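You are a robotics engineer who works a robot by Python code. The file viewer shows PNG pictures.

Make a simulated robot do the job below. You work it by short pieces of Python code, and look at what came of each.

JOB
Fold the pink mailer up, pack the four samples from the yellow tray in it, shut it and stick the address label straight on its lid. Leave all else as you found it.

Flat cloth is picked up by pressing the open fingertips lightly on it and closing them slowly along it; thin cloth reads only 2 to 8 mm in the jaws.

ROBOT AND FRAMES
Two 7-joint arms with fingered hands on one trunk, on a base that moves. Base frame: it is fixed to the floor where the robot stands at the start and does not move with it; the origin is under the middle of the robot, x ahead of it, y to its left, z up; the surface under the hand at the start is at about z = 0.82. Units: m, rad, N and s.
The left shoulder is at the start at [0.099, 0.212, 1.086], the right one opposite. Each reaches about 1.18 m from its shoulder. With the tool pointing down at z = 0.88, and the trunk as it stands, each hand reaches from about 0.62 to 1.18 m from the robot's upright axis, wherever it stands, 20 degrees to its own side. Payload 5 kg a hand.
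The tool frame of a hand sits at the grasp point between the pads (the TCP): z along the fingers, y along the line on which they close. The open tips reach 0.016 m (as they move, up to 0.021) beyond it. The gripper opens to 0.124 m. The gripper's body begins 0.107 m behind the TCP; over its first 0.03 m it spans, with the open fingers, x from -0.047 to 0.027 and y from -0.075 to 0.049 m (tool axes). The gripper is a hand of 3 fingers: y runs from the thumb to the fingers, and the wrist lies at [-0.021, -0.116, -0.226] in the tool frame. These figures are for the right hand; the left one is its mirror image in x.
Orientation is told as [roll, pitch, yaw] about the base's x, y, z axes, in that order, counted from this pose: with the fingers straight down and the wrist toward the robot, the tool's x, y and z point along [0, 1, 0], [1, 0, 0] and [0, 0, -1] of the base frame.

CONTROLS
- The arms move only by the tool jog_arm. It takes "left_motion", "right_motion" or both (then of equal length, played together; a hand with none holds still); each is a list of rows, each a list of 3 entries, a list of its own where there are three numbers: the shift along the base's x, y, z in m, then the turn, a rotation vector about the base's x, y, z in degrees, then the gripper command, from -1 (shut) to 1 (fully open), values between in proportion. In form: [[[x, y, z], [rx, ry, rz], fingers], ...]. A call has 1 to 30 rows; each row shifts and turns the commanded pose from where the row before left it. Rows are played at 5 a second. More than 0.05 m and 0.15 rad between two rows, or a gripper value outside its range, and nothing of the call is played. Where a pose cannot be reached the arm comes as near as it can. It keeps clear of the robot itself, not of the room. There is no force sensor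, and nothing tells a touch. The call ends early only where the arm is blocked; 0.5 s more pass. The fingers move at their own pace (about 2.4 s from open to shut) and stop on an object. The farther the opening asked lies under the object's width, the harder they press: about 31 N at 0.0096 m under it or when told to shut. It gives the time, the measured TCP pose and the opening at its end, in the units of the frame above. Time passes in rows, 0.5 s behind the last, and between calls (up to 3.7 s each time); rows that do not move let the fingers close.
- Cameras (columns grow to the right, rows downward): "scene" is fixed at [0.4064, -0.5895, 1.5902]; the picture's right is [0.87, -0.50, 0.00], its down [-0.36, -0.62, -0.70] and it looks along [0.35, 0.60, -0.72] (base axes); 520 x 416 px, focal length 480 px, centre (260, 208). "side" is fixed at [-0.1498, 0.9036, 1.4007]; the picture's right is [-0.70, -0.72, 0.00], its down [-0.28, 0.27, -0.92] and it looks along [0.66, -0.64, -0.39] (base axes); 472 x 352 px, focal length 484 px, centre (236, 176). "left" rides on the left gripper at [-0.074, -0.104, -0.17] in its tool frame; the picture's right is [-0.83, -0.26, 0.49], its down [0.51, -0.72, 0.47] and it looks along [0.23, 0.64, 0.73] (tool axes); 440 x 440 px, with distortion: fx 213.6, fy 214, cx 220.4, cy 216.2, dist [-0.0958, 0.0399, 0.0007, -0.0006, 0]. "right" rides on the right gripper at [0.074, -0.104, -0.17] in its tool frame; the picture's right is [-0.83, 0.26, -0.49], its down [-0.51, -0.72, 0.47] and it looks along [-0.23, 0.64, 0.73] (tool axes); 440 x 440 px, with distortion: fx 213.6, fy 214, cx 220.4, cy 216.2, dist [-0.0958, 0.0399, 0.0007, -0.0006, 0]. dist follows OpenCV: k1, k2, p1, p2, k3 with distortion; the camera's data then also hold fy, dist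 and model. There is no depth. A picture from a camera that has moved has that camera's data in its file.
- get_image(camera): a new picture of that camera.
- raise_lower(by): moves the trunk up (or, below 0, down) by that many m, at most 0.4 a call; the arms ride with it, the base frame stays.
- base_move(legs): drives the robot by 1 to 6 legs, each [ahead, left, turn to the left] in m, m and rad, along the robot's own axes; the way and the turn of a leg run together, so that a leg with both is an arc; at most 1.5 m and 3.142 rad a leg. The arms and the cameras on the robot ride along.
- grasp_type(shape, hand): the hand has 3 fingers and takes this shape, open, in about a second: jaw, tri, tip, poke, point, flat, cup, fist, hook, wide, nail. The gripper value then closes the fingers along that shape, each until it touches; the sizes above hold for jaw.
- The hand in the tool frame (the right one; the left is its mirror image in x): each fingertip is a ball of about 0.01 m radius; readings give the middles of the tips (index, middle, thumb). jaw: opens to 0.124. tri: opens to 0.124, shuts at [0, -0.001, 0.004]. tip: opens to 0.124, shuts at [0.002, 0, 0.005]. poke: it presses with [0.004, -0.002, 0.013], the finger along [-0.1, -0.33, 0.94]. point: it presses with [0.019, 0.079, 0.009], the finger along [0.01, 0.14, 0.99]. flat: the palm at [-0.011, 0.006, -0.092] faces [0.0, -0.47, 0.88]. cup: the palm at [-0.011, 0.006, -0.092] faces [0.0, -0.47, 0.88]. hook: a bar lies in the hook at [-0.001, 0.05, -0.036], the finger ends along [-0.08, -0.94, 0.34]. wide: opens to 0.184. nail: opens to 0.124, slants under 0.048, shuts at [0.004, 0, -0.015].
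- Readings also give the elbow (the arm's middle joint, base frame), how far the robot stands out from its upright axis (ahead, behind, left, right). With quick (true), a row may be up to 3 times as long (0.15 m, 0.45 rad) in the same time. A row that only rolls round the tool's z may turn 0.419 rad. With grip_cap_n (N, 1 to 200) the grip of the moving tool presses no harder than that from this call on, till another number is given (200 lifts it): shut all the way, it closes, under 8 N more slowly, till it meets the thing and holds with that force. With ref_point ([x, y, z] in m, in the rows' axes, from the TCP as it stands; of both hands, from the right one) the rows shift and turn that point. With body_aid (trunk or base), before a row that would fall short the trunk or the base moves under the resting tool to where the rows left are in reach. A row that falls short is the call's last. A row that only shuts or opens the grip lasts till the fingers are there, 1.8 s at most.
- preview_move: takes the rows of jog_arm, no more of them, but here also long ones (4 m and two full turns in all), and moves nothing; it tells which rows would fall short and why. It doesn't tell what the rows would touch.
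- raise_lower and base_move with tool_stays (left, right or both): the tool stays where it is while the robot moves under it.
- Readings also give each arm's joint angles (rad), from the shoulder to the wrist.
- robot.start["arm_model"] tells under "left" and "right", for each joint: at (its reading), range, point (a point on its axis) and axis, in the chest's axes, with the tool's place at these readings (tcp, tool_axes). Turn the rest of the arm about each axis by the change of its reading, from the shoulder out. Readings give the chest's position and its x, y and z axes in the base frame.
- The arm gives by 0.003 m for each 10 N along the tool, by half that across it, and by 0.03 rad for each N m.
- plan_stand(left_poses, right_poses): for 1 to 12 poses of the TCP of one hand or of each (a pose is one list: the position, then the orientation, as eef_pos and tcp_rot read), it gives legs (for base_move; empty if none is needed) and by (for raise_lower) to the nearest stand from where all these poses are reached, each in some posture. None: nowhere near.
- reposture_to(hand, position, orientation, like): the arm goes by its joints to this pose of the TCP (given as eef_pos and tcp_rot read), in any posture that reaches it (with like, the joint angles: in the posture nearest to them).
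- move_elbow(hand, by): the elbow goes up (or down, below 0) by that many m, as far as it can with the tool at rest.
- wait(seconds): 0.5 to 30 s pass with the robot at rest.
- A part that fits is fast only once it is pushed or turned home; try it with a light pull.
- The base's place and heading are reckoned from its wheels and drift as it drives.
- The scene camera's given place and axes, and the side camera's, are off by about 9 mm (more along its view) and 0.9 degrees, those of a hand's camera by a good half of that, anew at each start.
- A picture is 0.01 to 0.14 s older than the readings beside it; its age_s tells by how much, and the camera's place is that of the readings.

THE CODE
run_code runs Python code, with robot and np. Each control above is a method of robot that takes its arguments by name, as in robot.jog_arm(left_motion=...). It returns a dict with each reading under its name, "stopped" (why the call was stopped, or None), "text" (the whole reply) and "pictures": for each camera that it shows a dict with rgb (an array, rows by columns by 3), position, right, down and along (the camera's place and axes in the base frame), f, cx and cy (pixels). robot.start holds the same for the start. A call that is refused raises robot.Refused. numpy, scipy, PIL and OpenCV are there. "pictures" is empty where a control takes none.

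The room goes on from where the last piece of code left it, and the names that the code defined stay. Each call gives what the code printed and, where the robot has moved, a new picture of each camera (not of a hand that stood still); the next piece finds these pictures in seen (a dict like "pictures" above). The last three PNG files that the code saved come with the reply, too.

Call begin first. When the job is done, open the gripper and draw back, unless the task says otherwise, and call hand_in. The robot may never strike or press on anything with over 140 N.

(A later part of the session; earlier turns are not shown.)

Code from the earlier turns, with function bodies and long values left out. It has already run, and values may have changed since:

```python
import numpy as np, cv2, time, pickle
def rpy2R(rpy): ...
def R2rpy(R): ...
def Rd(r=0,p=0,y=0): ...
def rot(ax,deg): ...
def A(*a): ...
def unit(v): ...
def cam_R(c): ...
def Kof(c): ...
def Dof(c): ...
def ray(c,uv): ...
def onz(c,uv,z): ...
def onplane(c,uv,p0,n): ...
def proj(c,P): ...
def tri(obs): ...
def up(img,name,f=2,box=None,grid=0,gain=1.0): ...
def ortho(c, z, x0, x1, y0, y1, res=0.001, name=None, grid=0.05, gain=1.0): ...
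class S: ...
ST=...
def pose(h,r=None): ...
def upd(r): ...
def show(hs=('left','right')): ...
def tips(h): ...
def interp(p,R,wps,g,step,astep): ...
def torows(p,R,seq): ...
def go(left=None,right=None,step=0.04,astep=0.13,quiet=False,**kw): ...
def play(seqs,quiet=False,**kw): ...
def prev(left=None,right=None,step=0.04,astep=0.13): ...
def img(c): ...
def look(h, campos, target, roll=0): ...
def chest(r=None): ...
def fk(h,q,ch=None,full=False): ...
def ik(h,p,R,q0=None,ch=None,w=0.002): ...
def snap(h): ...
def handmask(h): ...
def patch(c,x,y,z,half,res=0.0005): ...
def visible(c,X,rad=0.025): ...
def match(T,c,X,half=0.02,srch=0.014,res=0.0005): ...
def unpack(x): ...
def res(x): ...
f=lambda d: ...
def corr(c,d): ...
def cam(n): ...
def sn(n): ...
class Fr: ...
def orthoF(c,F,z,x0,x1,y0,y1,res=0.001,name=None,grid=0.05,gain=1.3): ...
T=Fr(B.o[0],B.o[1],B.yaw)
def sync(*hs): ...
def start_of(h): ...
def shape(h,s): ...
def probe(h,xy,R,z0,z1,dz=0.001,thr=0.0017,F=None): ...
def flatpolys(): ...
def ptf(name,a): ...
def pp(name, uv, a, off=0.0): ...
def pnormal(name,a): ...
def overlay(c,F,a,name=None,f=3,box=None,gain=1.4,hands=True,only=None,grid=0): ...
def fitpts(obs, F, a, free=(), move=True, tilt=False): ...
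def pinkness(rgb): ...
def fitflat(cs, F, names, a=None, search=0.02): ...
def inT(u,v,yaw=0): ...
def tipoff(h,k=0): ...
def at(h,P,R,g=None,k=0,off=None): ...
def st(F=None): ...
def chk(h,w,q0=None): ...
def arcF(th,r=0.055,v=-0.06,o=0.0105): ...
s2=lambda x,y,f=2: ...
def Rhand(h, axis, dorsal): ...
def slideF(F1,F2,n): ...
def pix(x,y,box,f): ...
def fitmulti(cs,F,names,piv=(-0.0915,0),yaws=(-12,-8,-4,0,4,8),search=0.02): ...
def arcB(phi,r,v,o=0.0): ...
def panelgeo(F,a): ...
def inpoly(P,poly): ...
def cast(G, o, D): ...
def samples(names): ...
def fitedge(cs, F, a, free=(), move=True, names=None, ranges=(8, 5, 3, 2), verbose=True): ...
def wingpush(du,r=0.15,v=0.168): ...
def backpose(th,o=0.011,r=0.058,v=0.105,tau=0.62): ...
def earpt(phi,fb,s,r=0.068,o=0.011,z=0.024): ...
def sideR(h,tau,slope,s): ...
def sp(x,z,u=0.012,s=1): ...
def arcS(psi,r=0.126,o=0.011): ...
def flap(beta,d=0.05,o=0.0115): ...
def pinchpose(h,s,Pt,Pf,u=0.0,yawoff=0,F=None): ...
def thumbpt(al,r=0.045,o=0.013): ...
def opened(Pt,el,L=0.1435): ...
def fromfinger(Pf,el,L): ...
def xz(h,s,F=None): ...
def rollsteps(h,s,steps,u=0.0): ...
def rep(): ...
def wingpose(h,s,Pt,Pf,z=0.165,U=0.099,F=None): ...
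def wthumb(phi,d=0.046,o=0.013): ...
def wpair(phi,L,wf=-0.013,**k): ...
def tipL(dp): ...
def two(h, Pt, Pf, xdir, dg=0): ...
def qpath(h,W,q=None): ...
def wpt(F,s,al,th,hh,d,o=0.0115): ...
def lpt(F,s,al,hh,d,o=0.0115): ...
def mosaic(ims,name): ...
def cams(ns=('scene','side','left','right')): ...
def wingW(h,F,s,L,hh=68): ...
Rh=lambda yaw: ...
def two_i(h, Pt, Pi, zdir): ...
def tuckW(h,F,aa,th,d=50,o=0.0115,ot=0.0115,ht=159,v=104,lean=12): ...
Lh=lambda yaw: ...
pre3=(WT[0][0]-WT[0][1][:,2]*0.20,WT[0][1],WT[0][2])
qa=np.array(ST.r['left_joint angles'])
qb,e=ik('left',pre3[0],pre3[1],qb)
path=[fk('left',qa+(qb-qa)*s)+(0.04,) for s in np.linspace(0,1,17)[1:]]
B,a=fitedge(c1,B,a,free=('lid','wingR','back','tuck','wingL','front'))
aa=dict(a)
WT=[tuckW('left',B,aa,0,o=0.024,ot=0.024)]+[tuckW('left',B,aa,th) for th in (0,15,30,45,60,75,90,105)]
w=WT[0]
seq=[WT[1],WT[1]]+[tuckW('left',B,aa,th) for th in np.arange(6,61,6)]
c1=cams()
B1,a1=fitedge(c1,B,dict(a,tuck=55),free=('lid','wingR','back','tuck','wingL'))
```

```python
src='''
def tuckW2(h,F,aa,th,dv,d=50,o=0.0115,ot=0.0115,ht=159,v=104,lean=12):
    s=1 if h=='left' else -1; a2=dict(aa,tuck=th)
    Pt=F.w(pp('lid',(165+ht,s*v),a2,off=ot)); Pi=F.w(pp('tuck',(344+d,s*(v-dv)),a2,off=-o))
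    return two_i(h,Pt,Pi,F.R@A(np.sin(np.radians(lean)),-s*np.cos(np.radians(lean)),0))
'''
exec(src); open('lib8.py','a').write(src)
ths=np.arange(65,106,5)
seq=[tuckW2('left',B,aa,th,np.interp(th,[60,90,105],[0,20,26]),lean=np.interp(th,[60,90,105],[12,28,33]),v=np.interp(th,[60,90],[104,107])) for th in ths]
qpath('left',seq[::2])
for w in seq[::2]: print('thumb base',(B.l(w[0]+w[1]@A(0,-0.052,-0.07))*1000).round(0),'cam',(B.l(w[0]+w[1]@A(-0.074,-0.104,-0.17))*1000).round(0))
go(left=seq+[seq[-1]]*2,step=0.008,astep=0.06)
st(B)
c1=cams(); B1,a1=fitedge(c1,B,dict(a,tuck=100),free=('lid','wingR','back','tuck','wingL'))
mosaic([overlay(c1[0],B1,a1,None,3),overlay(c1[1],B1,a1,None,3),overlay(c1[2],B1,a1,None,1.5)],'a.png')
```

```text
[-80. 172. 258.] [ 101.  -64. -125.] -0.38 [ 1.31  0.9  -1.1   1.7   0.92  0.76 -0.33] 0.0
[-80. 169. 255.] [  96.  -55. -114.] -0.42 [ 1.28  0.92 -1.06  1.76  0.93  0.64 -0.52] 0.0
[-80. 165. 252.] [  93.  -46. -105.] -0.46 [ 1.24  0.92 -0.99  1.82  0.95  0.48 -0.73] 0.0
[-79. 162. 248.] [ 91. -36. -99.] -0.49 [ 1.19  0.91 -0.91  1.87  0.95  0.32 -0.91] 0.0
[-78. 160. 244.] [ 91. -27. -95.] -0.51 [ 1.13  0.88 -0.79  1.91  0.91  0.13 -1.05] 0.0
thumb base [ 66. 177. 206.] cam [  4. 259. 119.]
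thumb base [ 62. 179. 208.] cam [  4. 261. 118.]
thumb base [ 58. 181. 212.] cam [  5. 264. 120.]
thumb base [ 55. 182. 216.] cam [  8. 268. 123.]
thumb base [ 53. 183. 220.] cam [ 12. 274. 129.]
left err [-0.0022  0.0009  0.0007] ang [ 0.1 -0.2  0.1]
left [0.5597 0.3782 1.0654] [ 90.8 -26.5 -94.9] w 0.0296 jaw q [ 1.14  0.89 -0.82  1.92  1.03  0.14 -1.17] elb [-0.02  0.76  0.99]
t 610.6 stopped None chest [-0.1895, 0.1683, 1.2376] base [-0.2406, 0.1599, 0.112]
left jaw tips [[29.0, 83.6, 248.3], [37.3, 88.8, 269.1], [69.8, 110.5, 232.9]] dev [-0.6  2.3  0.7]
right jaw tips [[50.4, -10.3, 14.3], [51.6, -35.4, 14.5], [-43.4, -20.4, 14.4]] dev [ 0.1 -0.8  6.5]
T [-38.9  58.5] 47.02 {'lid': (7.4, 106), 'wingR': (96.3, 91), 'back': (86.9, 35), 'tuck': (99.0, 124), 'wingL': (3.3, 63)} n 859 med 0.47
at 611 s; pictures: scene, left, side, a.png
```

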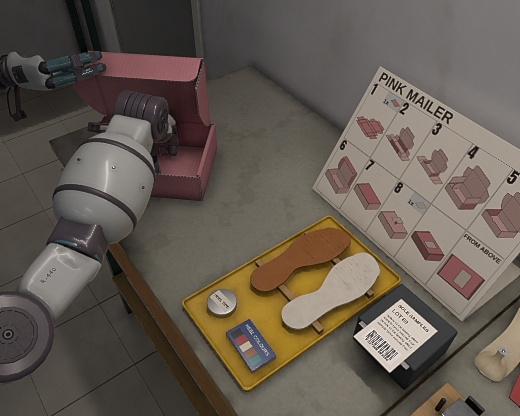

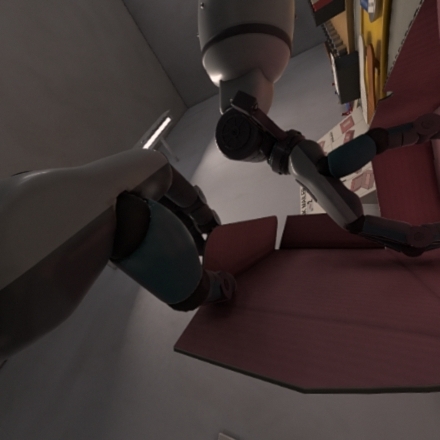

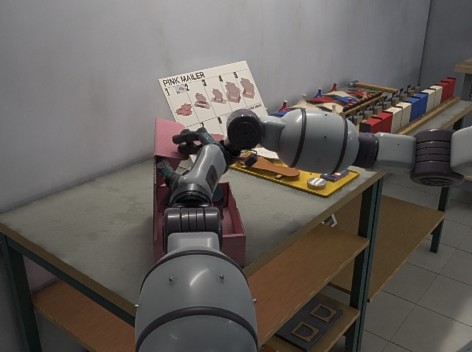

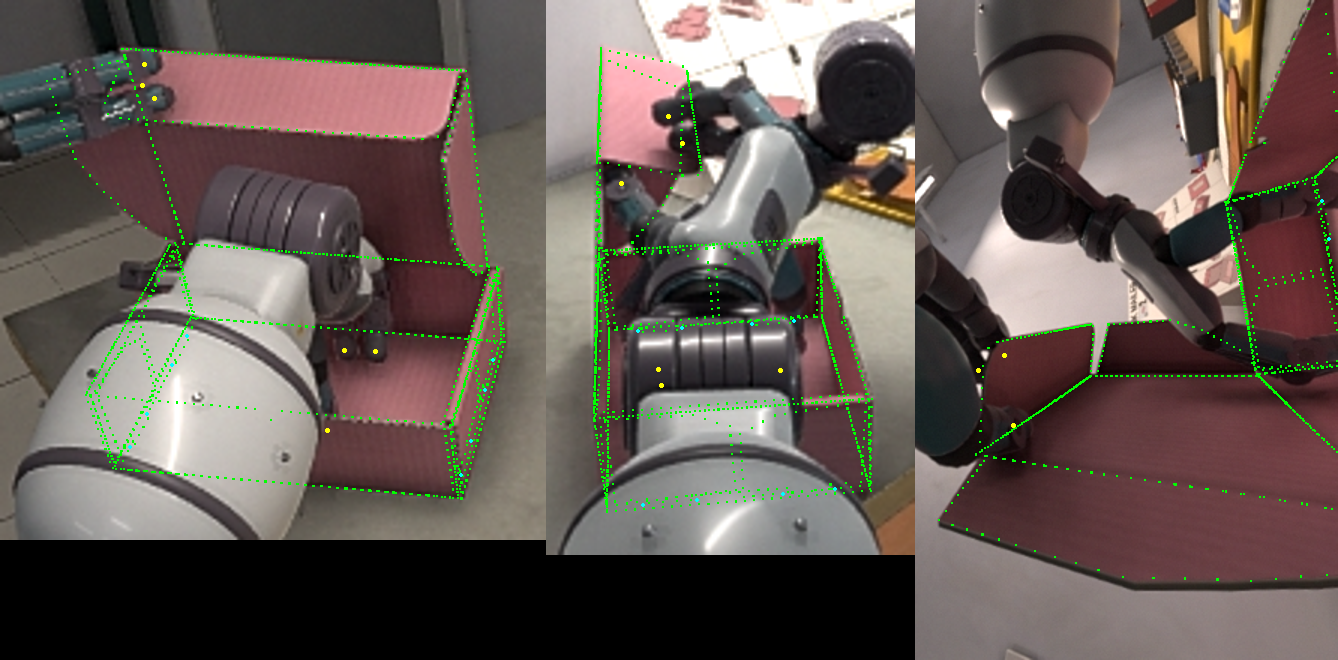

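```python
w=tuckW2('left',B,aa,110,27,lean=33,v=107)
go(left=[w]*3,step=0.008,astep=0.06,quiet=True)
c1=cams(); B1,a1=fitedge(c1,B,dict(a,tuck=104),free=('lid','wingR','back','tuck','wingL'))
back=[tuckW2('left',B,aa,th,np.interp(th,[50,90,105],[5,20,26]),lean=np.interp(th,[50,90,105],[15,28,33]),v=107,ot=np.interp(th,[50,90],[0.018,0.0115]),o=np.interp(th,[50,70],[0.016,0.0115])) for th in (100,90,80,70,60,50)]
go(left=back,step=0.008,astep=0.08)
w=back[-1]
go(left=[(w[0]+B.R@A(-0.01,0.05,0),w[1],w[2]),(w[0]+B.R@A(-0.025,0.16,0),w[1],w[2])],step=0.02)
c1=cams(); B,a=fitedge(c1,B,dict(a,tuck=68),free=('lid','wingR','back','tuck','wingL','front'))
mosaic([overlay(c1[0],B,a,None,3),overlay(c1[1],B,a,None,3),overlay(c1[2],B,a,None,1.5)],'a.png')
```

```text
T [-39.2  58.6] 47.04 {'lid': (7.4, 117), 'wingR': (95.8, 96), 'back': (86.8, 41), 'tuck': (104.8, 118), 'wingL': (2.7, 62)} n 895 med 0.46
left err [-0.0003 -0.     -0.0012] ang [ 0.3 -0.1 -0.1]
left [0.5586 0.392  1.0839] [  90.5  -83.1 -111.7] w 0.0444 jaw q [ 1.16  0.86 -0.92  1.82  1.28  0.64 -0.47] elb [-0.01  0.75  0.98]
t 615.5 stopped None chest [-0.191, 0.1694, 1.236] base [-0.2406, 0.1599, 0.112]
left err [ 0.0006  0.0001 -0.0024] ang [ 0.3 -0.1  0.2]
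left [0.4153 0.4659 1.0827] [  90.9  -83.  -111.7] w 0.0444 jaw q [ 0.92  1.2  -0.87  2.09  1.32  0.83 -0.45] elb [-0.14  0.83  1.06]
t 617.9 stopped None chest [-0.1885, 0.1687, 1.2372] base [-0.2405, 0.1598, 0.112]
T [-39.1  57.2] 47.06 {'lid': (6.3, 152), 'wingR': (97.2, 100), 'back': (86.4, 64), 'tuck': (70.8, 160), 'wingL': (1.9, 75), 'front': (91.5, 98)} n 952 med 0.43
at 618 s; pictures: scene, left, side, a.png
```

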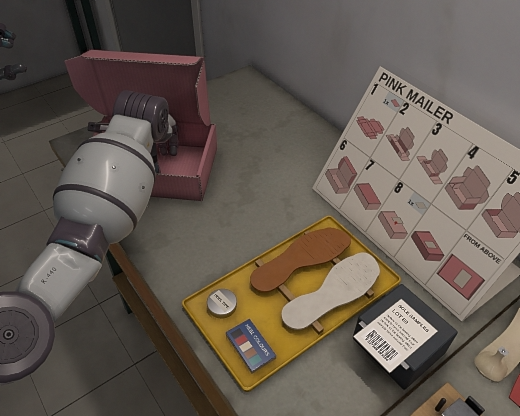

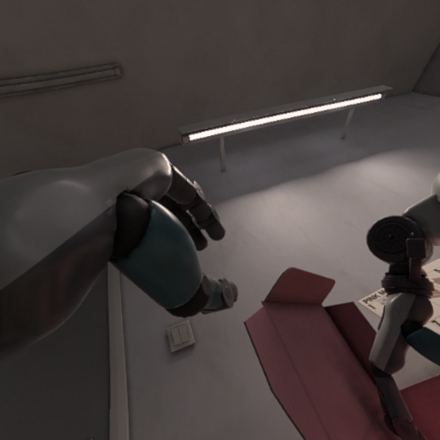

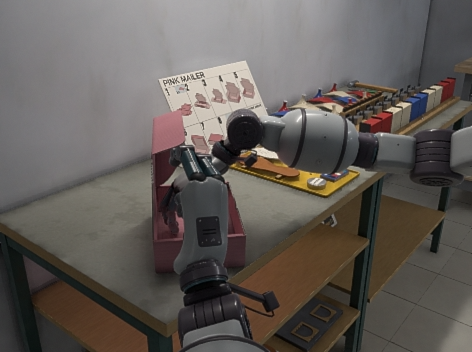

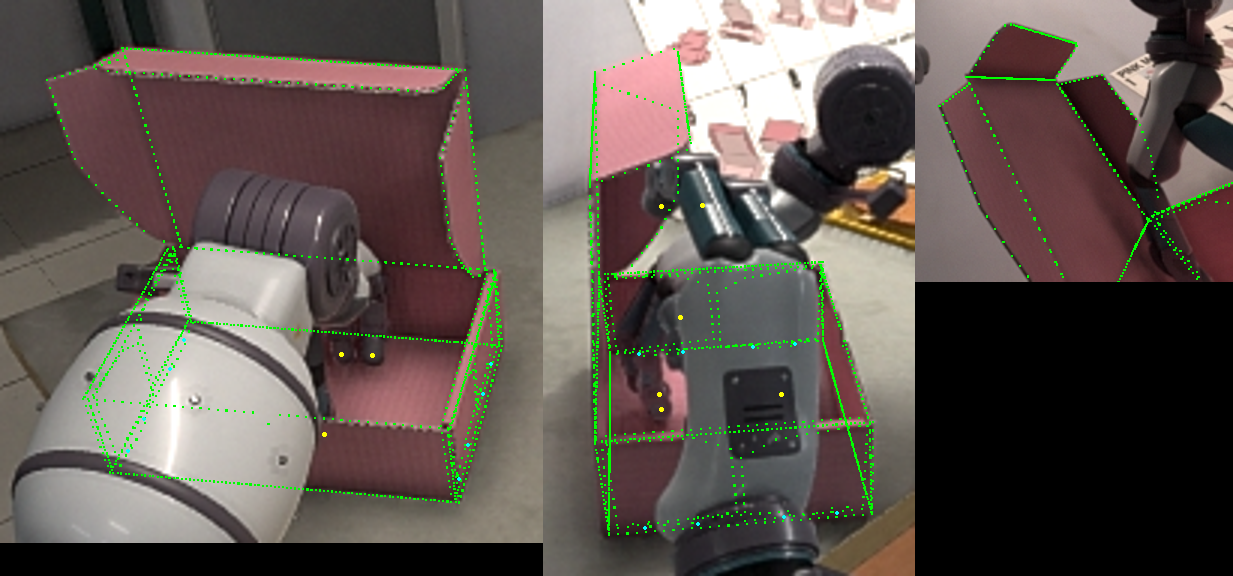

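```python
BK=a['back']
LW1=[(6,-5,52,10,0.035),(9,10,52,15,0.032),(12,25,52,20,0.028),(13,45,51,25,0.022)]
LW2=[(14,55,52,28,0.018),(14,67,51,30,0.017),(13,80,50,30,0.016),(12,92,50,30,0.014)]
WWl=wingW('left',B,1,LW1+LW2)
w0=WWl[0]; wp=(w0[0]+B.R@A(0.03,0.06,0.04),w0[1],w0[2])
qa=np.array(ST.r['left_joint angles']); qb,e=ik('left',wp[0],wp[1],[1.1,0.75,-0.55,1.2,2.4,-1.2,0.1]); print(qb,e)
# mid pose with a straight wrist, well out to the left
qm=np.array([0.85,1.25,-0.62,1.95,2.1,0.0,-0.1]); 
for q0,q1 in ((qa,qm),(qm,qb)):
    for s in np.linspace(0,1,6):
        P,RR,pts=fk('left',q0+(q1-q0)*s,full=True); print((T.l(P)*1000).round(0),(B.l(P)*1000).round(0),'thumb',(B.l(P+RR@A(0,-0.035,0))*1000).round(0),'elb',pts[3].round(2))
qpath('left',WWl,qb);
```

```text
[ 1.2842  0.6958 -0.5389  1.0283  2.4122 -1.3606  0.0513] 1.0936668039040005e-05
[-214.  264.  262.] [ 33. 269. 262.] thumb [ 37. 270. 227.] elb [-0.14  0.83  1.06]
[-183.  283.  232.] [ 67. 259. 232.] thumb [ 65. 265. 197.] elb [-0.14  0.83  1.06]
[-164.  300.  203.] [ 92. 256. 203.] thumb [ 83. 266. 171.] elb [-0.15  0.83  1.07]
[-155.  312.  180.] [108. 259. 180.] thumb [ 92. 272. 151.] elb [-0.15  0.83  1.07]
[-156.  321.  164.] [113. 265. 164.] thumb [ 93. 281. 141.] elb [-0.15  0.83  1.07]
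[-164.  325.  159.] [111. 274. 159.] thumb [ 87. 293. 141.] elb [-0.16  0.84  1.08]
[-164.  325.  159.] [111. 274. 159.] thumb [ 87. 293. 141.] elb [-0.16  0.84  1.08]
[-126.  337.  141.] [145. 254. 141.] thumb [121. 275. 129.] elb [-0.12  0.82  1.04]
[-100.  338.  136.] [164. 236. 136.] thumb [140. 260. 128.] elb [-0.08  0.8   1.02]
[-85. 332. 142.] [170. 221. 142.] thumb [149. 249. 139.] elb [-0.03  0.77  1.  ]
[-81. 321. 159.] [165. 211. 159.] thumb [148. 241. 158.] elb [0.02 0.74 0.99]
[-86. 310. 183.] [153. 206. 183.] thumb [143. 240. 183.] elb [0.06 0.7  0.98]
[-62. 247. 143.] [-90.   0. -19.] -0.3 [ 1.3   0.59 -0.58  0.96  2.37 -1.32 -0.  ] 0.0
[-70. 238. 143.] [-90.   0. -13.] -0.12 [ 1.2   0.64 -0.54  1.13  2.37 -1.14  0.04] 0.0
[-76. 227. 140.] [-90.   0.  -8.] -0.0 [ 1.13  0.67 -0.53  1.26  2.35 -0.99  0.08] 0.0
[-81. 214. 137.] [-90.   0.  -1.] 0.05 [ 1.05  0.7  -0.51  1.4   2.32 -0.79  0.12] 0.0
[-83. 206. 135.] [-90.   0.   2.] 0.06 [ 1.02  0.71 -0.51  1.45  2.3  -0.71  0.14] 0.0
[-82. 199. 134.] [-90.   0.   8.] 0.03 [ 0.98  0.73 -0.52  1.53  2.26 -0.55  0.18] 0.0
[-80. 194. 134.] [-90.   0.  15.] -0.03 [ 0.96  0.76 -0.57  1.62  2.21 -0.34  0.24] 0.0
[-78. 190. 135.] [-90.   0.  22.] -0.11 [ 0.99  0.82 -0.69  1.7   2.19 -0.12  0.31] 0.0
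at 618 s; pictures: none, as the robot has not moved
```

```python
path=[fk('left',qa+(qm-qa)*s)+(w0[2],) for s in np.linspace(0,1,11)[1:]]+[fk('left',qm+(qb-qm)*s)+(w0[2],) for s in np.linspace(0,1,13)[1:]]
go(left=path,step=0.03,astep=0.12)
if not ST.bad and ST.r['left_joint angles'][5]<0:
    go(left=[w0,w0],step=0.015,astep=0.08,quiet=True); st(B)
    go(left=WWl[1:4],step=0.008,astep=0.06); st(B)
    c1=cams(); B1,a1=fitedge(c1,B,dict(a,lid=12,wingL=42),free=('lid','wingR','back','tuck','wingL'))
    mosaic([overlay(c1[0],B1,a1,None,3),overlay(c1[1],B1,a1,None,3),overlay(c1[2],B1,a1,None,1.5)],'a.png')
```

```text
left err [-0.0008  0.0011 -0.0011] ang [-0.1 -0.5 -0.3]
left [0.5366 0.5264 1.0034] [-90.   -0.5 -19.4] w 0.0444 jaw q [ 1.26  0.65 -0.43  1.02  2.31 -1.41  0.08] elb [0.07 0.69 0.97]
t 624.1 stopped None chest [-0.1886, 0.1705, 1.2375] base [-0.2406, 0.1599, 0.112]
left jaw tips [[129.7, 114.2, 148.7], [128.8, 114.3, 126.0], [112.4, 175.4, 140.9]] dev [ 1.  -0.1 -2.6]
right jaw tips [[50.9, -10.0, 13.8], [52.2, -35.1, 14.0], [-43.3, -21.0, 14.3]] dev [ 0.1 -0.4  6.2]
left err [ 0.0004  0.0019 -0.0027] ang [ 0.4 -0.4 -0.5]
left [0.5537 0.4318 0.9557] [-89.6  -0.4  -1.4] w 0.0665 jaw q [ 1.02  0.63 -0.4   1.39  2.19 -0.87  0.16] elb [0.   0.68 0.9 ]
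t 627.9 stopped None chest [-0.1891, 0.1693, 1.2379] base [-0.2406, 0.1599, 0.112]
left jaw tips [[107.8, 100.7, 143.1], [108.4, 99.5, 119.4], [58.4, 174.6, 134.5]] dev [ 1.8  0.8 -2.7]
right jaw tips [[49.8, -9.3, 13.2], [51.1, -34.4, 13.4], [-46.2, -20.5, 13.3]] dev [-1.   0.3  5.7]
T [-46.1  60.1] 48.25 {'lid': (13.3, 175), 'wingR': (90.7, 75), 'back': (88.2, 60), 'tuck': (70.6, 132), 'wingL': (36.7, 102)} n 1043 med 0.37
at 628 s; pictures: scene, left, side, a.png
```

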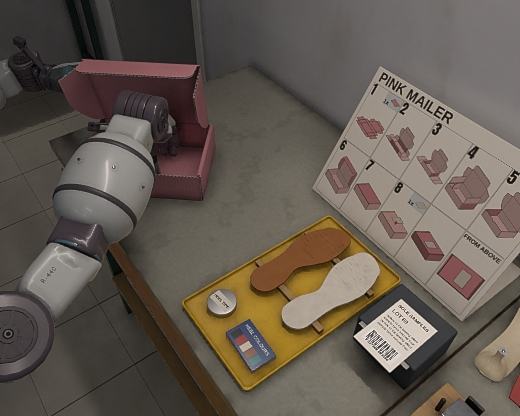

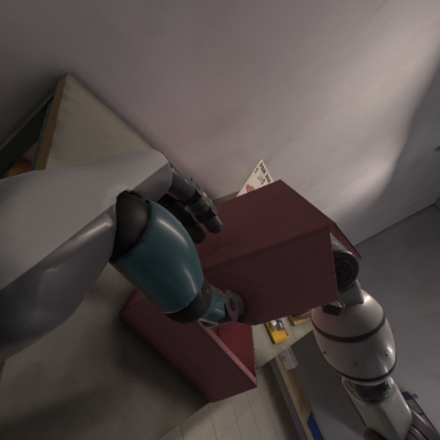

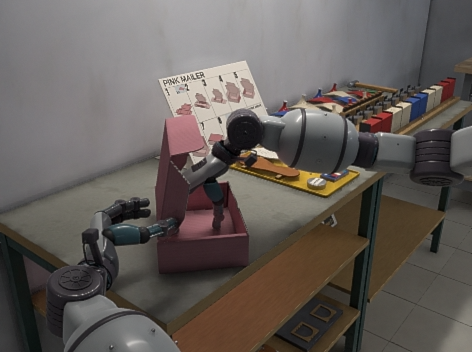

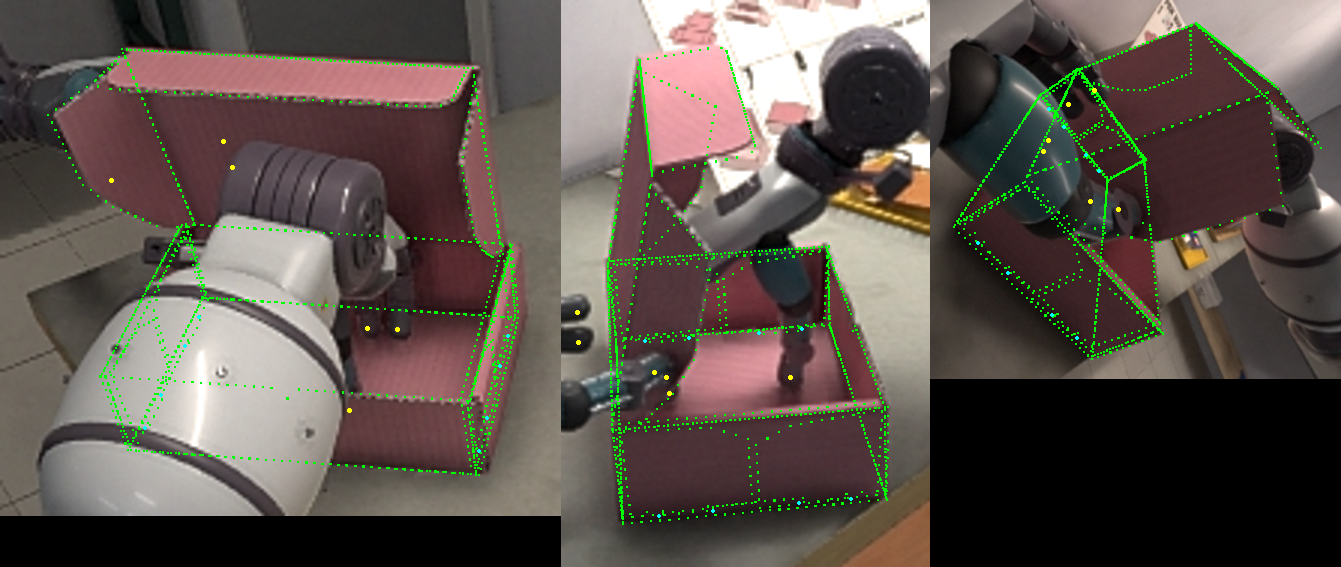

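```python
for F0 in (B,inT(-0.040,0.052,48.5),inT(-0.044,0.054,49)):
    B2,a2=fitedge(c1,F0,dict(a1,wingR=97),free=('lid','wingR','back','tuck','wingL'),ranges=(6,4,3,2,2))
mosaic([overlay(c1[0],B2,a2,None,3),overlay(c1[3],B2,a2,None,1.5)],'a.png')
mosaic([up(c1[2],None,4,(130,220,330,420),gain=2.0),up(c1[1],None,5,(130,130,270,290),gain=1.5)],'b.png')
```

```text
T [-46.1  60.2] 48.21 {'lid': (13.1, 172), 'wingR': (90.6, 75), 'back': (88.3, 60), 'tuck': (70.7, 125), 'wingL': (36.7, 101)} n 1038 med 0.44
T [-46.1  60.2] 48.22 {'lid': (13.1, 173), 'wingR': (90.6, 75), 'back': (88.3, 59), 'tuck': (70.8, 126), 'wingL': (36.7, 101)} n 1037 med 0.44
T [-46.1  60.2] 48.2 {'lid': (13.1, 172), 'wingR': (90.5, 75), 'back': (88.3, 60), 'tuck': (70.7, 125), 'wingL': (36.8, 102)} n 1038 med 0.44
at 628 s; pictures: a.png, b.png
```

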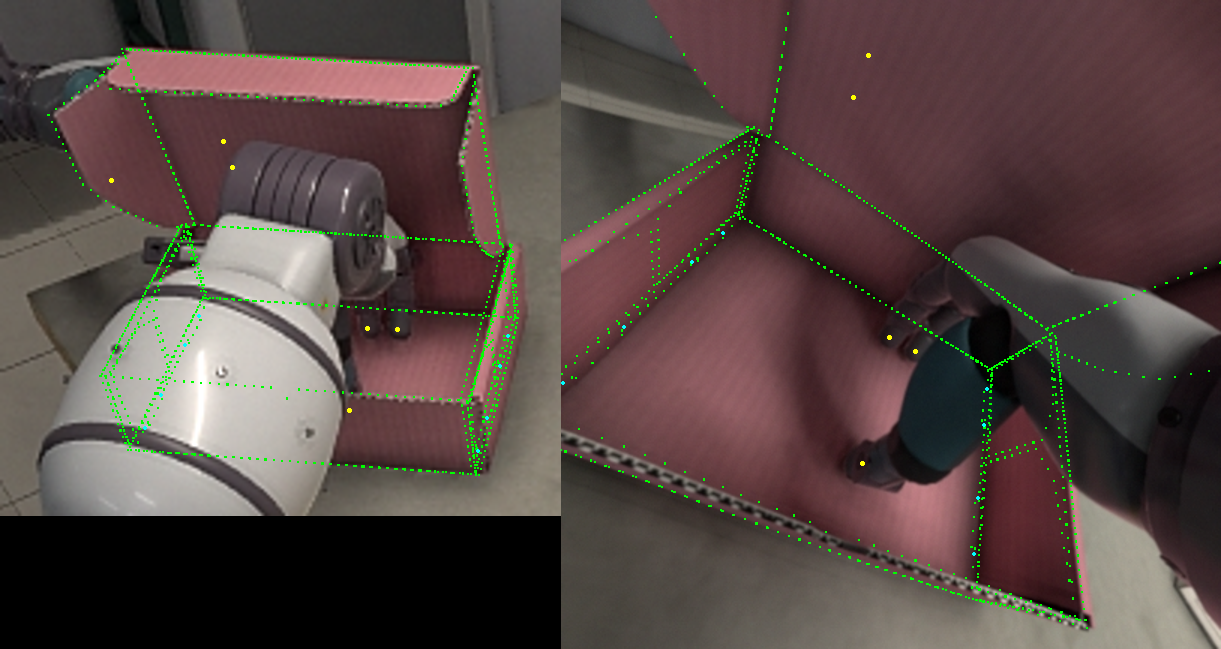

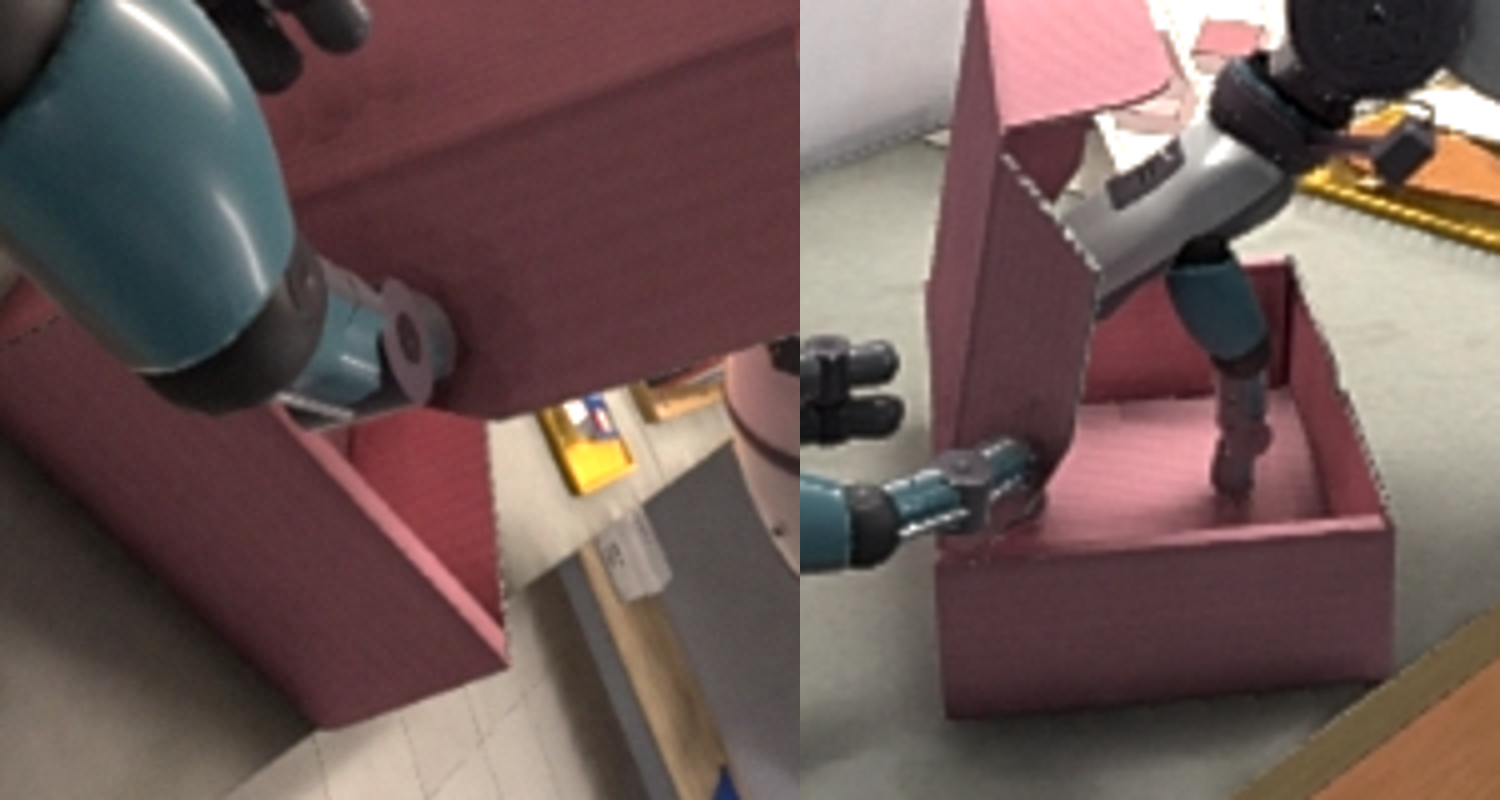

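```python
for idx in ((0,1),(0,3),(1,2),(2,3),(1,3)):
    print(idx,end=' '); B3,a3=fitedge([c1[i] for i in idx],inT(-0.041,0.055,48.2),dict(a1,wingR=97),free=('lid','wingR','wingL','sideR','sideL'),ranges=(6,4,3,2,2))
B3,a3=fitedge(c1[:2],inT(-0.041,0.055,48.2),dict(a1,wingR=97),free=('lid','wingR','wingL','back'),ranges=(6,4,3,2,2))
mosaic([overlay(c1[0],B3,a3,None,4),up(c1[0],None,6,(160,110,240,210),gain=1.5)],'a.png')
```

```text
(0, 1) T [-41.9  56.4] 48.23 {'lid': (12.9, 121), 'wingR': (97.0, 73), 'wingL': (37.5, 52), 'sideR': (95.2, 56), 'sideL': (85.9, 56)} n 708 med 0.39
(0, 3) T [-41.5  55.8] 48.65 {'lid': (11.2, 59), 'wingR': (98.8, 49), 'wingL': (40.5, 33), 'sideR': (90.8, 41), 'sideL': (90.5, 2)} n 418 med 0.36
(1, 2) T [-46.1  60.6] 48.08 {'lid': (13.4, 140), 'wingR': (83.7, 41), 'wingL': (36.3, 58), 'sideR': (89.8, 9), 'sideL': (90.1, 101)} n 695 med 0.47
(2, 3) T [-46.3  60.5] 48.1 {'lid': (13.4, 69), 'wingR': (97.0, 19), 'wingL': (37.1, 36), 'sideR': (85.6, 9), 'sideL': (90.4, 61)} n 390 med 0.3
(1, 3) T [-44.7  58.5] 48.52 {'lid': (13.0, 87), 'wingR': (90.4, 30), 'wingL': (36.9, 36), 'sideR': (87.9, 15), 'sideL': (93.3, 50)} n 547 med 0.47
T [-41.8  56.4] 48.44 {'lid': (12.3, 129), 'wingR': (96.9, 73), 'wingL': (36.7, 56), 'back': (88.6, 42)} n 740 med 0.42
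at 628 s; pictures: a.png
```

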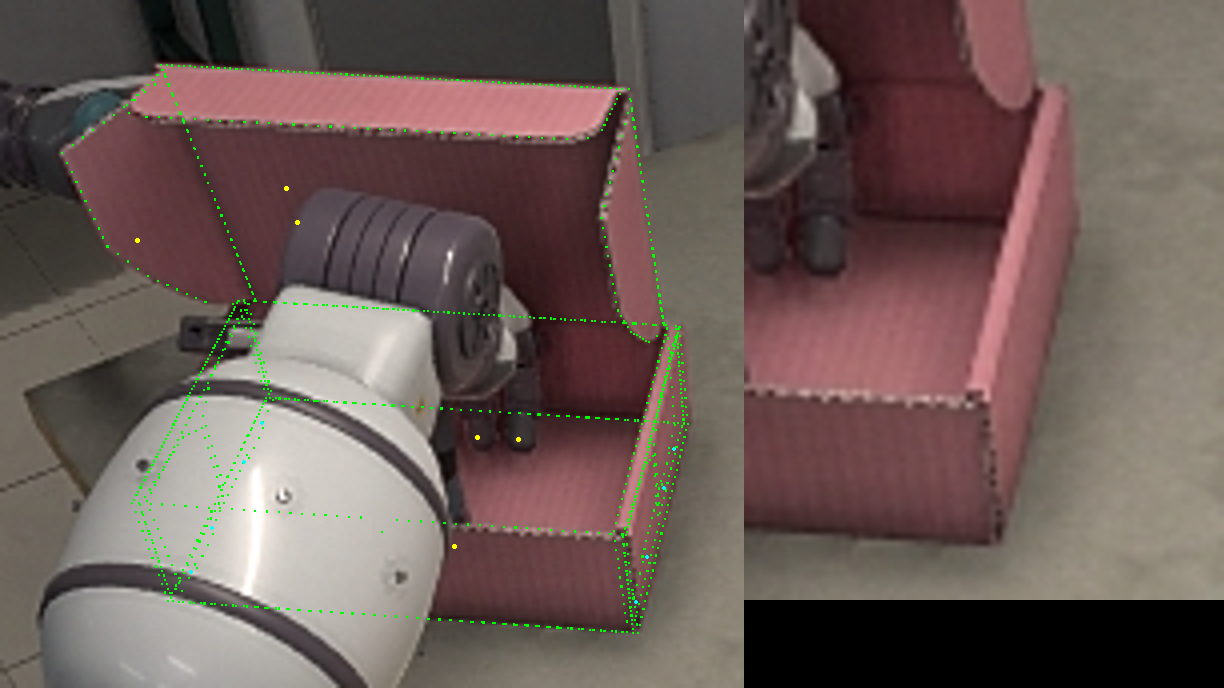

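```python
p,R=start_of('right'); go(right=[(p+A(0,0,-0.002),R,None)],quiet=True)
B1=inT(-0.044,0.0583,48.3); BK=88.3
W=wingW('left',B1,1,[(12,47,52,25,0.02),(12,57,52,28,0.018),(11,68,51,30,0.017),(10,80,50,30,0.016),(9,92,50,30,0.014)])
go(left=W,step=0.008,astep=0.06); st(B1)
c1=cams(); B2,a2=fitedge(c1,B1,dict(a3,lid=8,wingL=88),free=('lid','wingR','back','tuck','wingL'))
B3,a3=fitedge(c1[:2],B1,a2,free=('lid','wingR','back','tuck','wingL'))
mosaic([overlay(c1[0],B3,a3,None,3),overlay(c1[1],B3,a3,None,3),overlay(c1[2],B3,a3,None,1.5)],'a.png')
```

```text
left err [-0.0013 -0.0005 -0.001 ] ang [ 0.3 -0.4 -0.4]
left [0.5493 0.4046 0.956 ] [-89.8  -0.5  22.6] w 0.0581 jaw q [ 0.93  0.8  -0.62  1.73  1.89 -0.12  0.57] elb [-0.06  0.73  0.93]
t 631.2 stopped None chest [-0.1895, 0.1689, 1.2377] base [-0.2406, 0.1598, 0.112]
left jaw tips [[97.9, 95.3, 143.2], [97.1, 95.7, 120.7], [30.3, 139.8, 133.5]] dev [-1.1  0.8 -1. ]
right jaw tips [[50.1, -14.7, 12.8], [51.0, -39.8, 13.0], [-44.3, -23.8, 14.2]] dev [-2.8  0.3  7.5]
T [-44.2  59.6] 48.35 {'lid': (9.4, 135), 'wingR': (92.2, 62), 'back': (89.1, 39), 'tuck': (72.0, 124), 'wingL': (86.2, 89)} n 923 med 0.42
T [-40.3  56.3] 48.34 {'lid': (8.4, 127), 'wingR': (97.6, 70), 'back': (89.4, 30), 'tuck': (72.7, 108), 'wingL': (84.5, 47)} n 694 med 0.41
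at 631 s; pictures: scene, left, side, a.png
```

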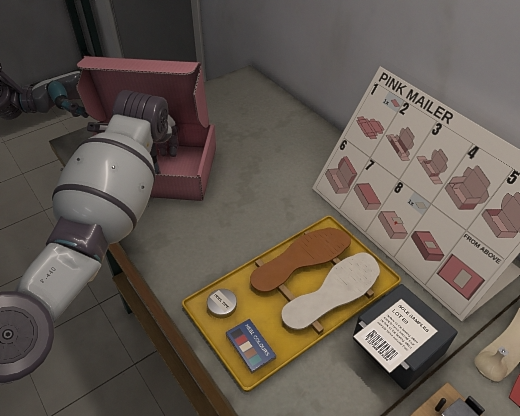

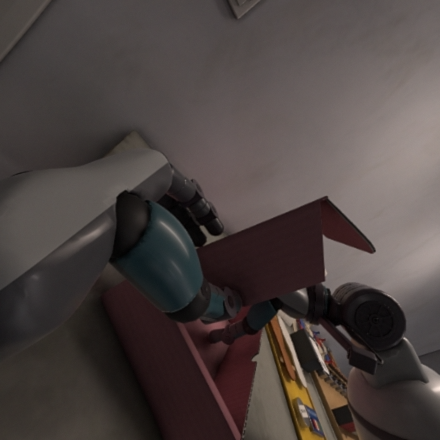

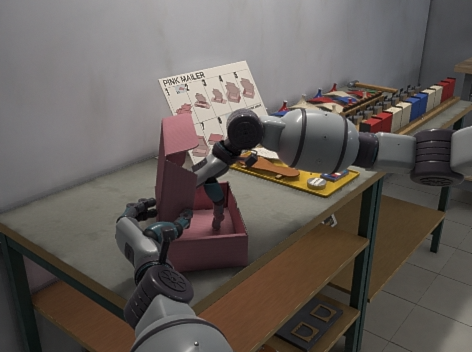

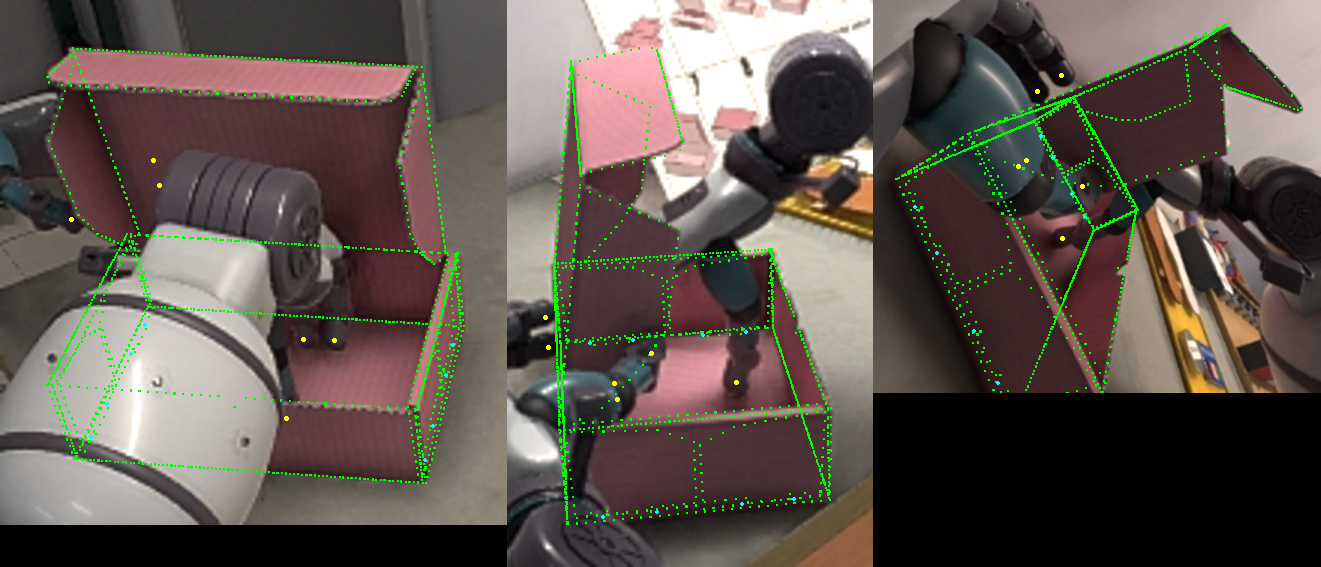

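```python
BK=89.2; B4=inT(-0.0413,0.057,48.35)
W=wingW('left',B4,1,[(8,92,50,30,0.014),(7,100,50,32,0.013),(7,110,50,36,0.012),(6,120,50,41,0.0115),(6,128,50,45,0.0115),(6,134,50,48,0.0115)],hh=72)
W2=[]
for w in W: W2+= [w,w]
go(left=W2+[W[-1]]*2,step=0.008,astep=0.06); st(B4)
c1=cams(); B2,a2=fitedge(c1,B4,dict(a3,lid=6,wingL=130),free=('lid','wingR','back','tuck','wingL'))
B3,a3=fitedge(c1[:2],B4,a2,free=('lid','wingR','back','tuck','wingL'))
mosaic([overlay(c1[0],B3,a3,None,3),overlay(c1[1],B3,a3,None,3),overlay(c1[2],B3,a3,None,1.5)],'a.png')
```

```text
left err [-0.0015  0.0021 -0.002 ] ang [ 0.1 -0.3 -0.3]
left [0.5748 0.3924 0.9617] [-90.1  -0.3  33.3] w 0.0394 jaw q [ 1.3   0.93 -1.19  1.78  2.26  0.38  0.43] elb [0.   0.77 1.02]
t 634.5 stopped None chest [-0.19, 0.1703, 1.2369] base [-0.2406, 0.1599, 0.112]
left jaw tips [[96.0, 80.2, 149.2], [96.9, 80.3, 125.7], [42.4, 103.1, 139.1]] dev [ 0.8  2.4 -2. ]
right jaw tips [[50.3, -12.2, 13.3], [51.1, -37.3, 13.5], [-43.1, -21.3, 13.8]] dev [-1.8 -0.   7.9]
T [-41.4  58.8] 47.59 {'lid': (7.8, 141), 'wingR': (93.7, 83), 'back': (89.3, 42), 'tuck': (75.7, 140), 'wingL': (125.0, 41)} n 886 med 0.54
T [-38.7  56.4] 47.74 {'lid': (6.6, 121), 'wingR': (98.2, 70), 'back': (89.7, 30), 'tuck': (74.4, 111), 'wingL': (127.5, 27)} n 657 med 0.47
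at 634 s; pictures: scene, left, side, a.png
```

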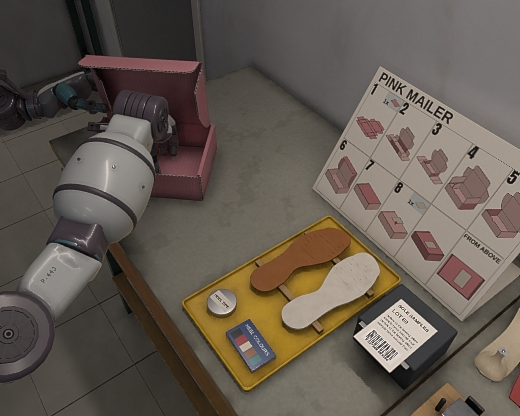

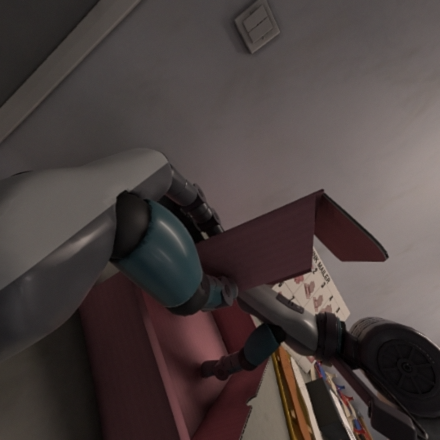

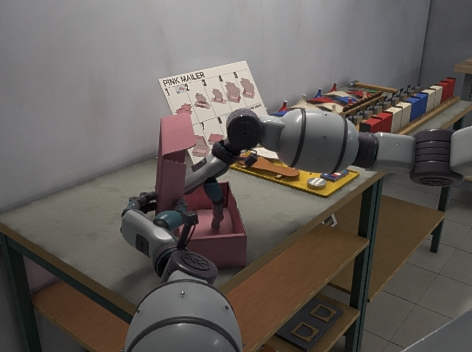

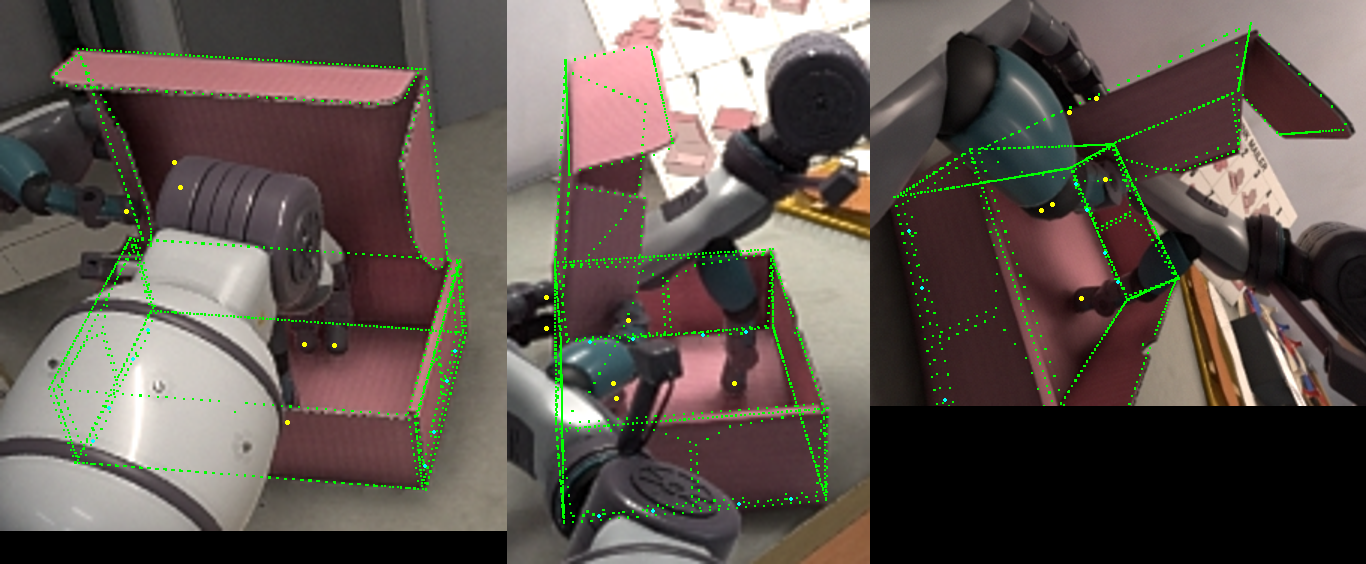

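```python
Wx=wingW('left',B4,1,[(6,139,50,50,0.0115)],hh=72)[0]
go(left=[Wx]*4,step=0.008,astep=0.06,quiet=True); st(B4)
Wb=wingW('left',B4,1,[(6,120,50,41,0.016),(6,100,50,32,0.02),(6,85,50,25,0.022),(6,70,50,15,0.025)],hh=72)
go(left=Wb,step=0.01,astep=0.08,quiet=True)
p,R=start_of('left')
go(left=[(p+B4.R@A(0.01,0.07,0.02),R,None)],step=0.02)
c1=cams(); B2,a2=fitedge(c1,B4,dict(a3,wingL=92),free=('lid','wingR','back','tuck','wingL'))
B3,a3=fitedge(c1[:2],B4,a2,free=('lid','wingR','back','tuck','wingL'))
mosaic([overlay(c1[0],B3,a3,None,3),overlay(c1[1],B3,a3,None,3),overlay(c1[2],B3,a3,None,1.5)],'a.png')
```

```text
left jaw tips [[95.4, 79.5, 150.3], [97.6, 77.1, 127.2], [45.5, 99.1, 140.6]] dev [ 1.3  2.  -0.8]
right jaw tips [[50.3, -12.4, 11.7], [51.1, -37.5, 11.9], [-43.4, -21.4, 13.5]] dev [-1.8 -0.2  6.3]
left err [-0.0005  0.0001 -0.0022] ang [ 0.5 -0.2 -0.1]
left [0.4935 0.4703 0.9816] [-89.6  -0.4  22.5] w 0.0591 jaw q [ 0.71  0.84 -0.32  1.84  1.86 -0.28  0.6 ] elb [-0.13  0.74  0.92]
t 639.2 stopped None chest [-0.1887, 0.1702, 1.2376] base [-0.2406, 0.1599, 0.112]
T [-41.8  59.4] 47.44 {'lid': (4.6, 231), 'wingR': (93.4, 94), 'back': (89.4, 76), 'tuck': (73.2, 135), 'wingL': (98.1, 112)} n 1169 med 0.46
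T [-39.3  57.2] 47.46 {'lid': (4.9, 163), 'wingR': (97.2, 72), 'back': (89.1, 42), 'tuck': (73.0, 119), 'wingL': (95.5, 62)} n 782 med 0.45
at 639 s; pictures: scene, left, side, a.png
```

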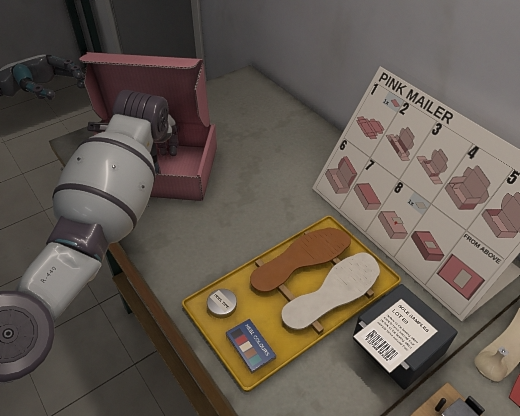

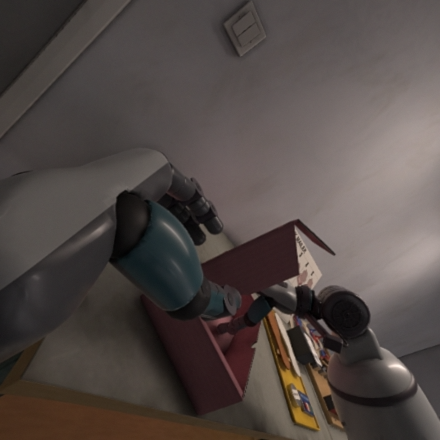

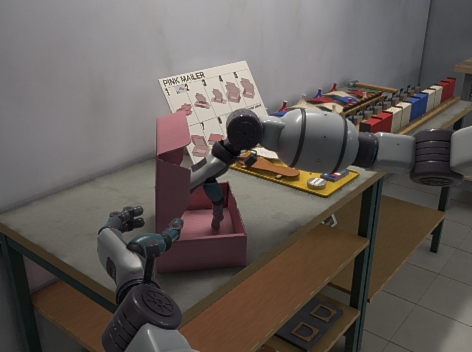

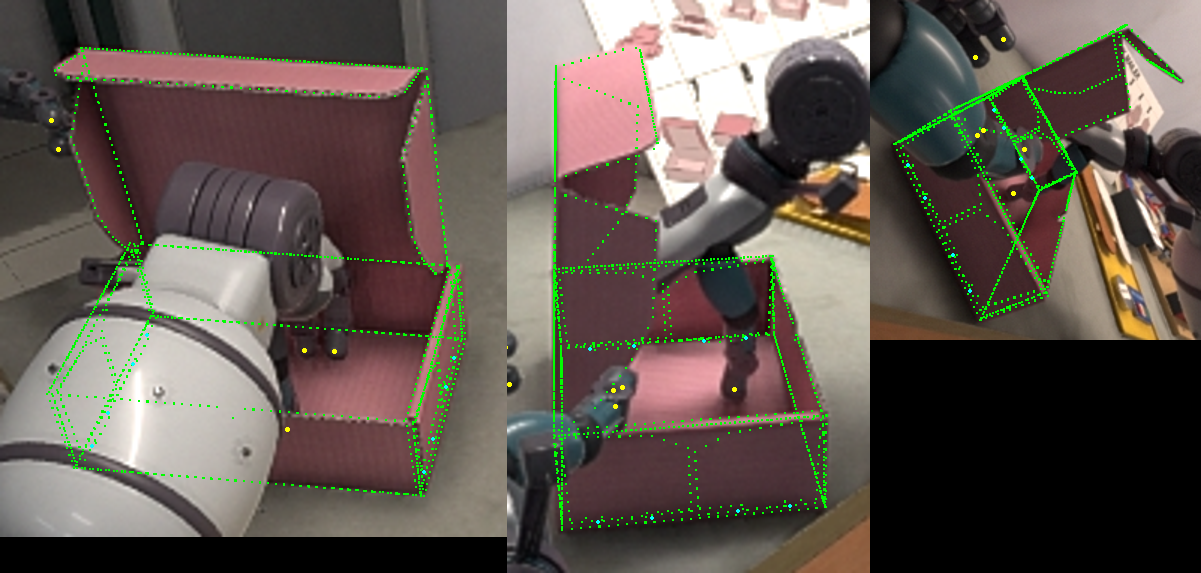

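```python
B=B3; a=dict(a3)
p,R=start_of('left'); pl=(p+B.R@A(-0.03,0.07,0.04),R,None)
go(left=[pl],step=0.02,quiet=True)
p,R=start_of('right')
go(right=[(p+A(0,0,0.02),R,None),(B.w(-0.005,-0.02,0.115),B.Rd(),0.2),(B.w(-0.12,-0.02,0.14),B.Rd(),0.2),(T.w(-0.13,-0.22,0.16),T.Rd(0,0,45),1.0)],step=0.025,astep=0.1)
for yaw,P in ((90,(0.07,-0.36,0.10)),(90,(0.07,-0.36,0.02)),(90,(0.07,-0.455,0.02)),(0,(-0.12,-0.35,0.02)),(45,(-0.12,-0.35,0.02)),(90,(-0.12,-0.45,0.02))):
    print(yaw,end=' '); qpath('right',[(T.w(P),T.Rd(0,0,yaw),0)])
sc=cam('scene')
orthoF(sc,T,0.018,-0.2,0.25,-0.68,-0.27,0.0005,'a.png',grid=0.05,gain=1.2);
```

```text
right err [-0.0004 -0.     -0.0002] ang [ 0.2 -0.1  0.1]
right [ 0.5534 -0.0065  0.9808] [ 0.1 -0.2 51.7] w 0.1177 jaw q [ 1.43  0.89 -0.73  1.74  1.34 -1.29 -0.17] elb [ 0.17 -0.36  1.06]
t 644.8 stopped None chest [-0.1885, 0.1682, 1.2378] base [-0.2406, 0.1598, 0.112]
90 [  70. -360.  100.] [ 0.  0. 97.] 0 [ 1.91  0.36 -0.71  0.16  1.37 -1.63 -1.81] 0.0391
90 [  70. -360.   20.] [ 0.  0. 97.] 0 [ 1.83  0.36 -0.7   0.16  1.38 -1.54 -1.86] 0.0466
90 [  70. -455.   20.] [ 0.  0. 97.] 0 [ 1.83  0.45 -0.7   0.16  1.37 -1.54 -1.94] 0.072
0 [-120. -350.   20.] [0. 0. 7.] 0 [ 1.13  0.96 -0.64  1.74  0.79 -1.17  0.54] 0.0
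45 [-120. -350.   20.] [ 0.  0. 52.] 0 [ 1.23  0.97 -0.69  1.52  1.43 -1.11 -0.52] 0.0
90 [-120. -450.   20.] [ 0.  0. 97.] 0 [ 1.43  0.81 -0.65  0.98  1.64 -1.68 -1.57] 0.0
at 647 s; pictures: scene, right, left, side, a.png
```

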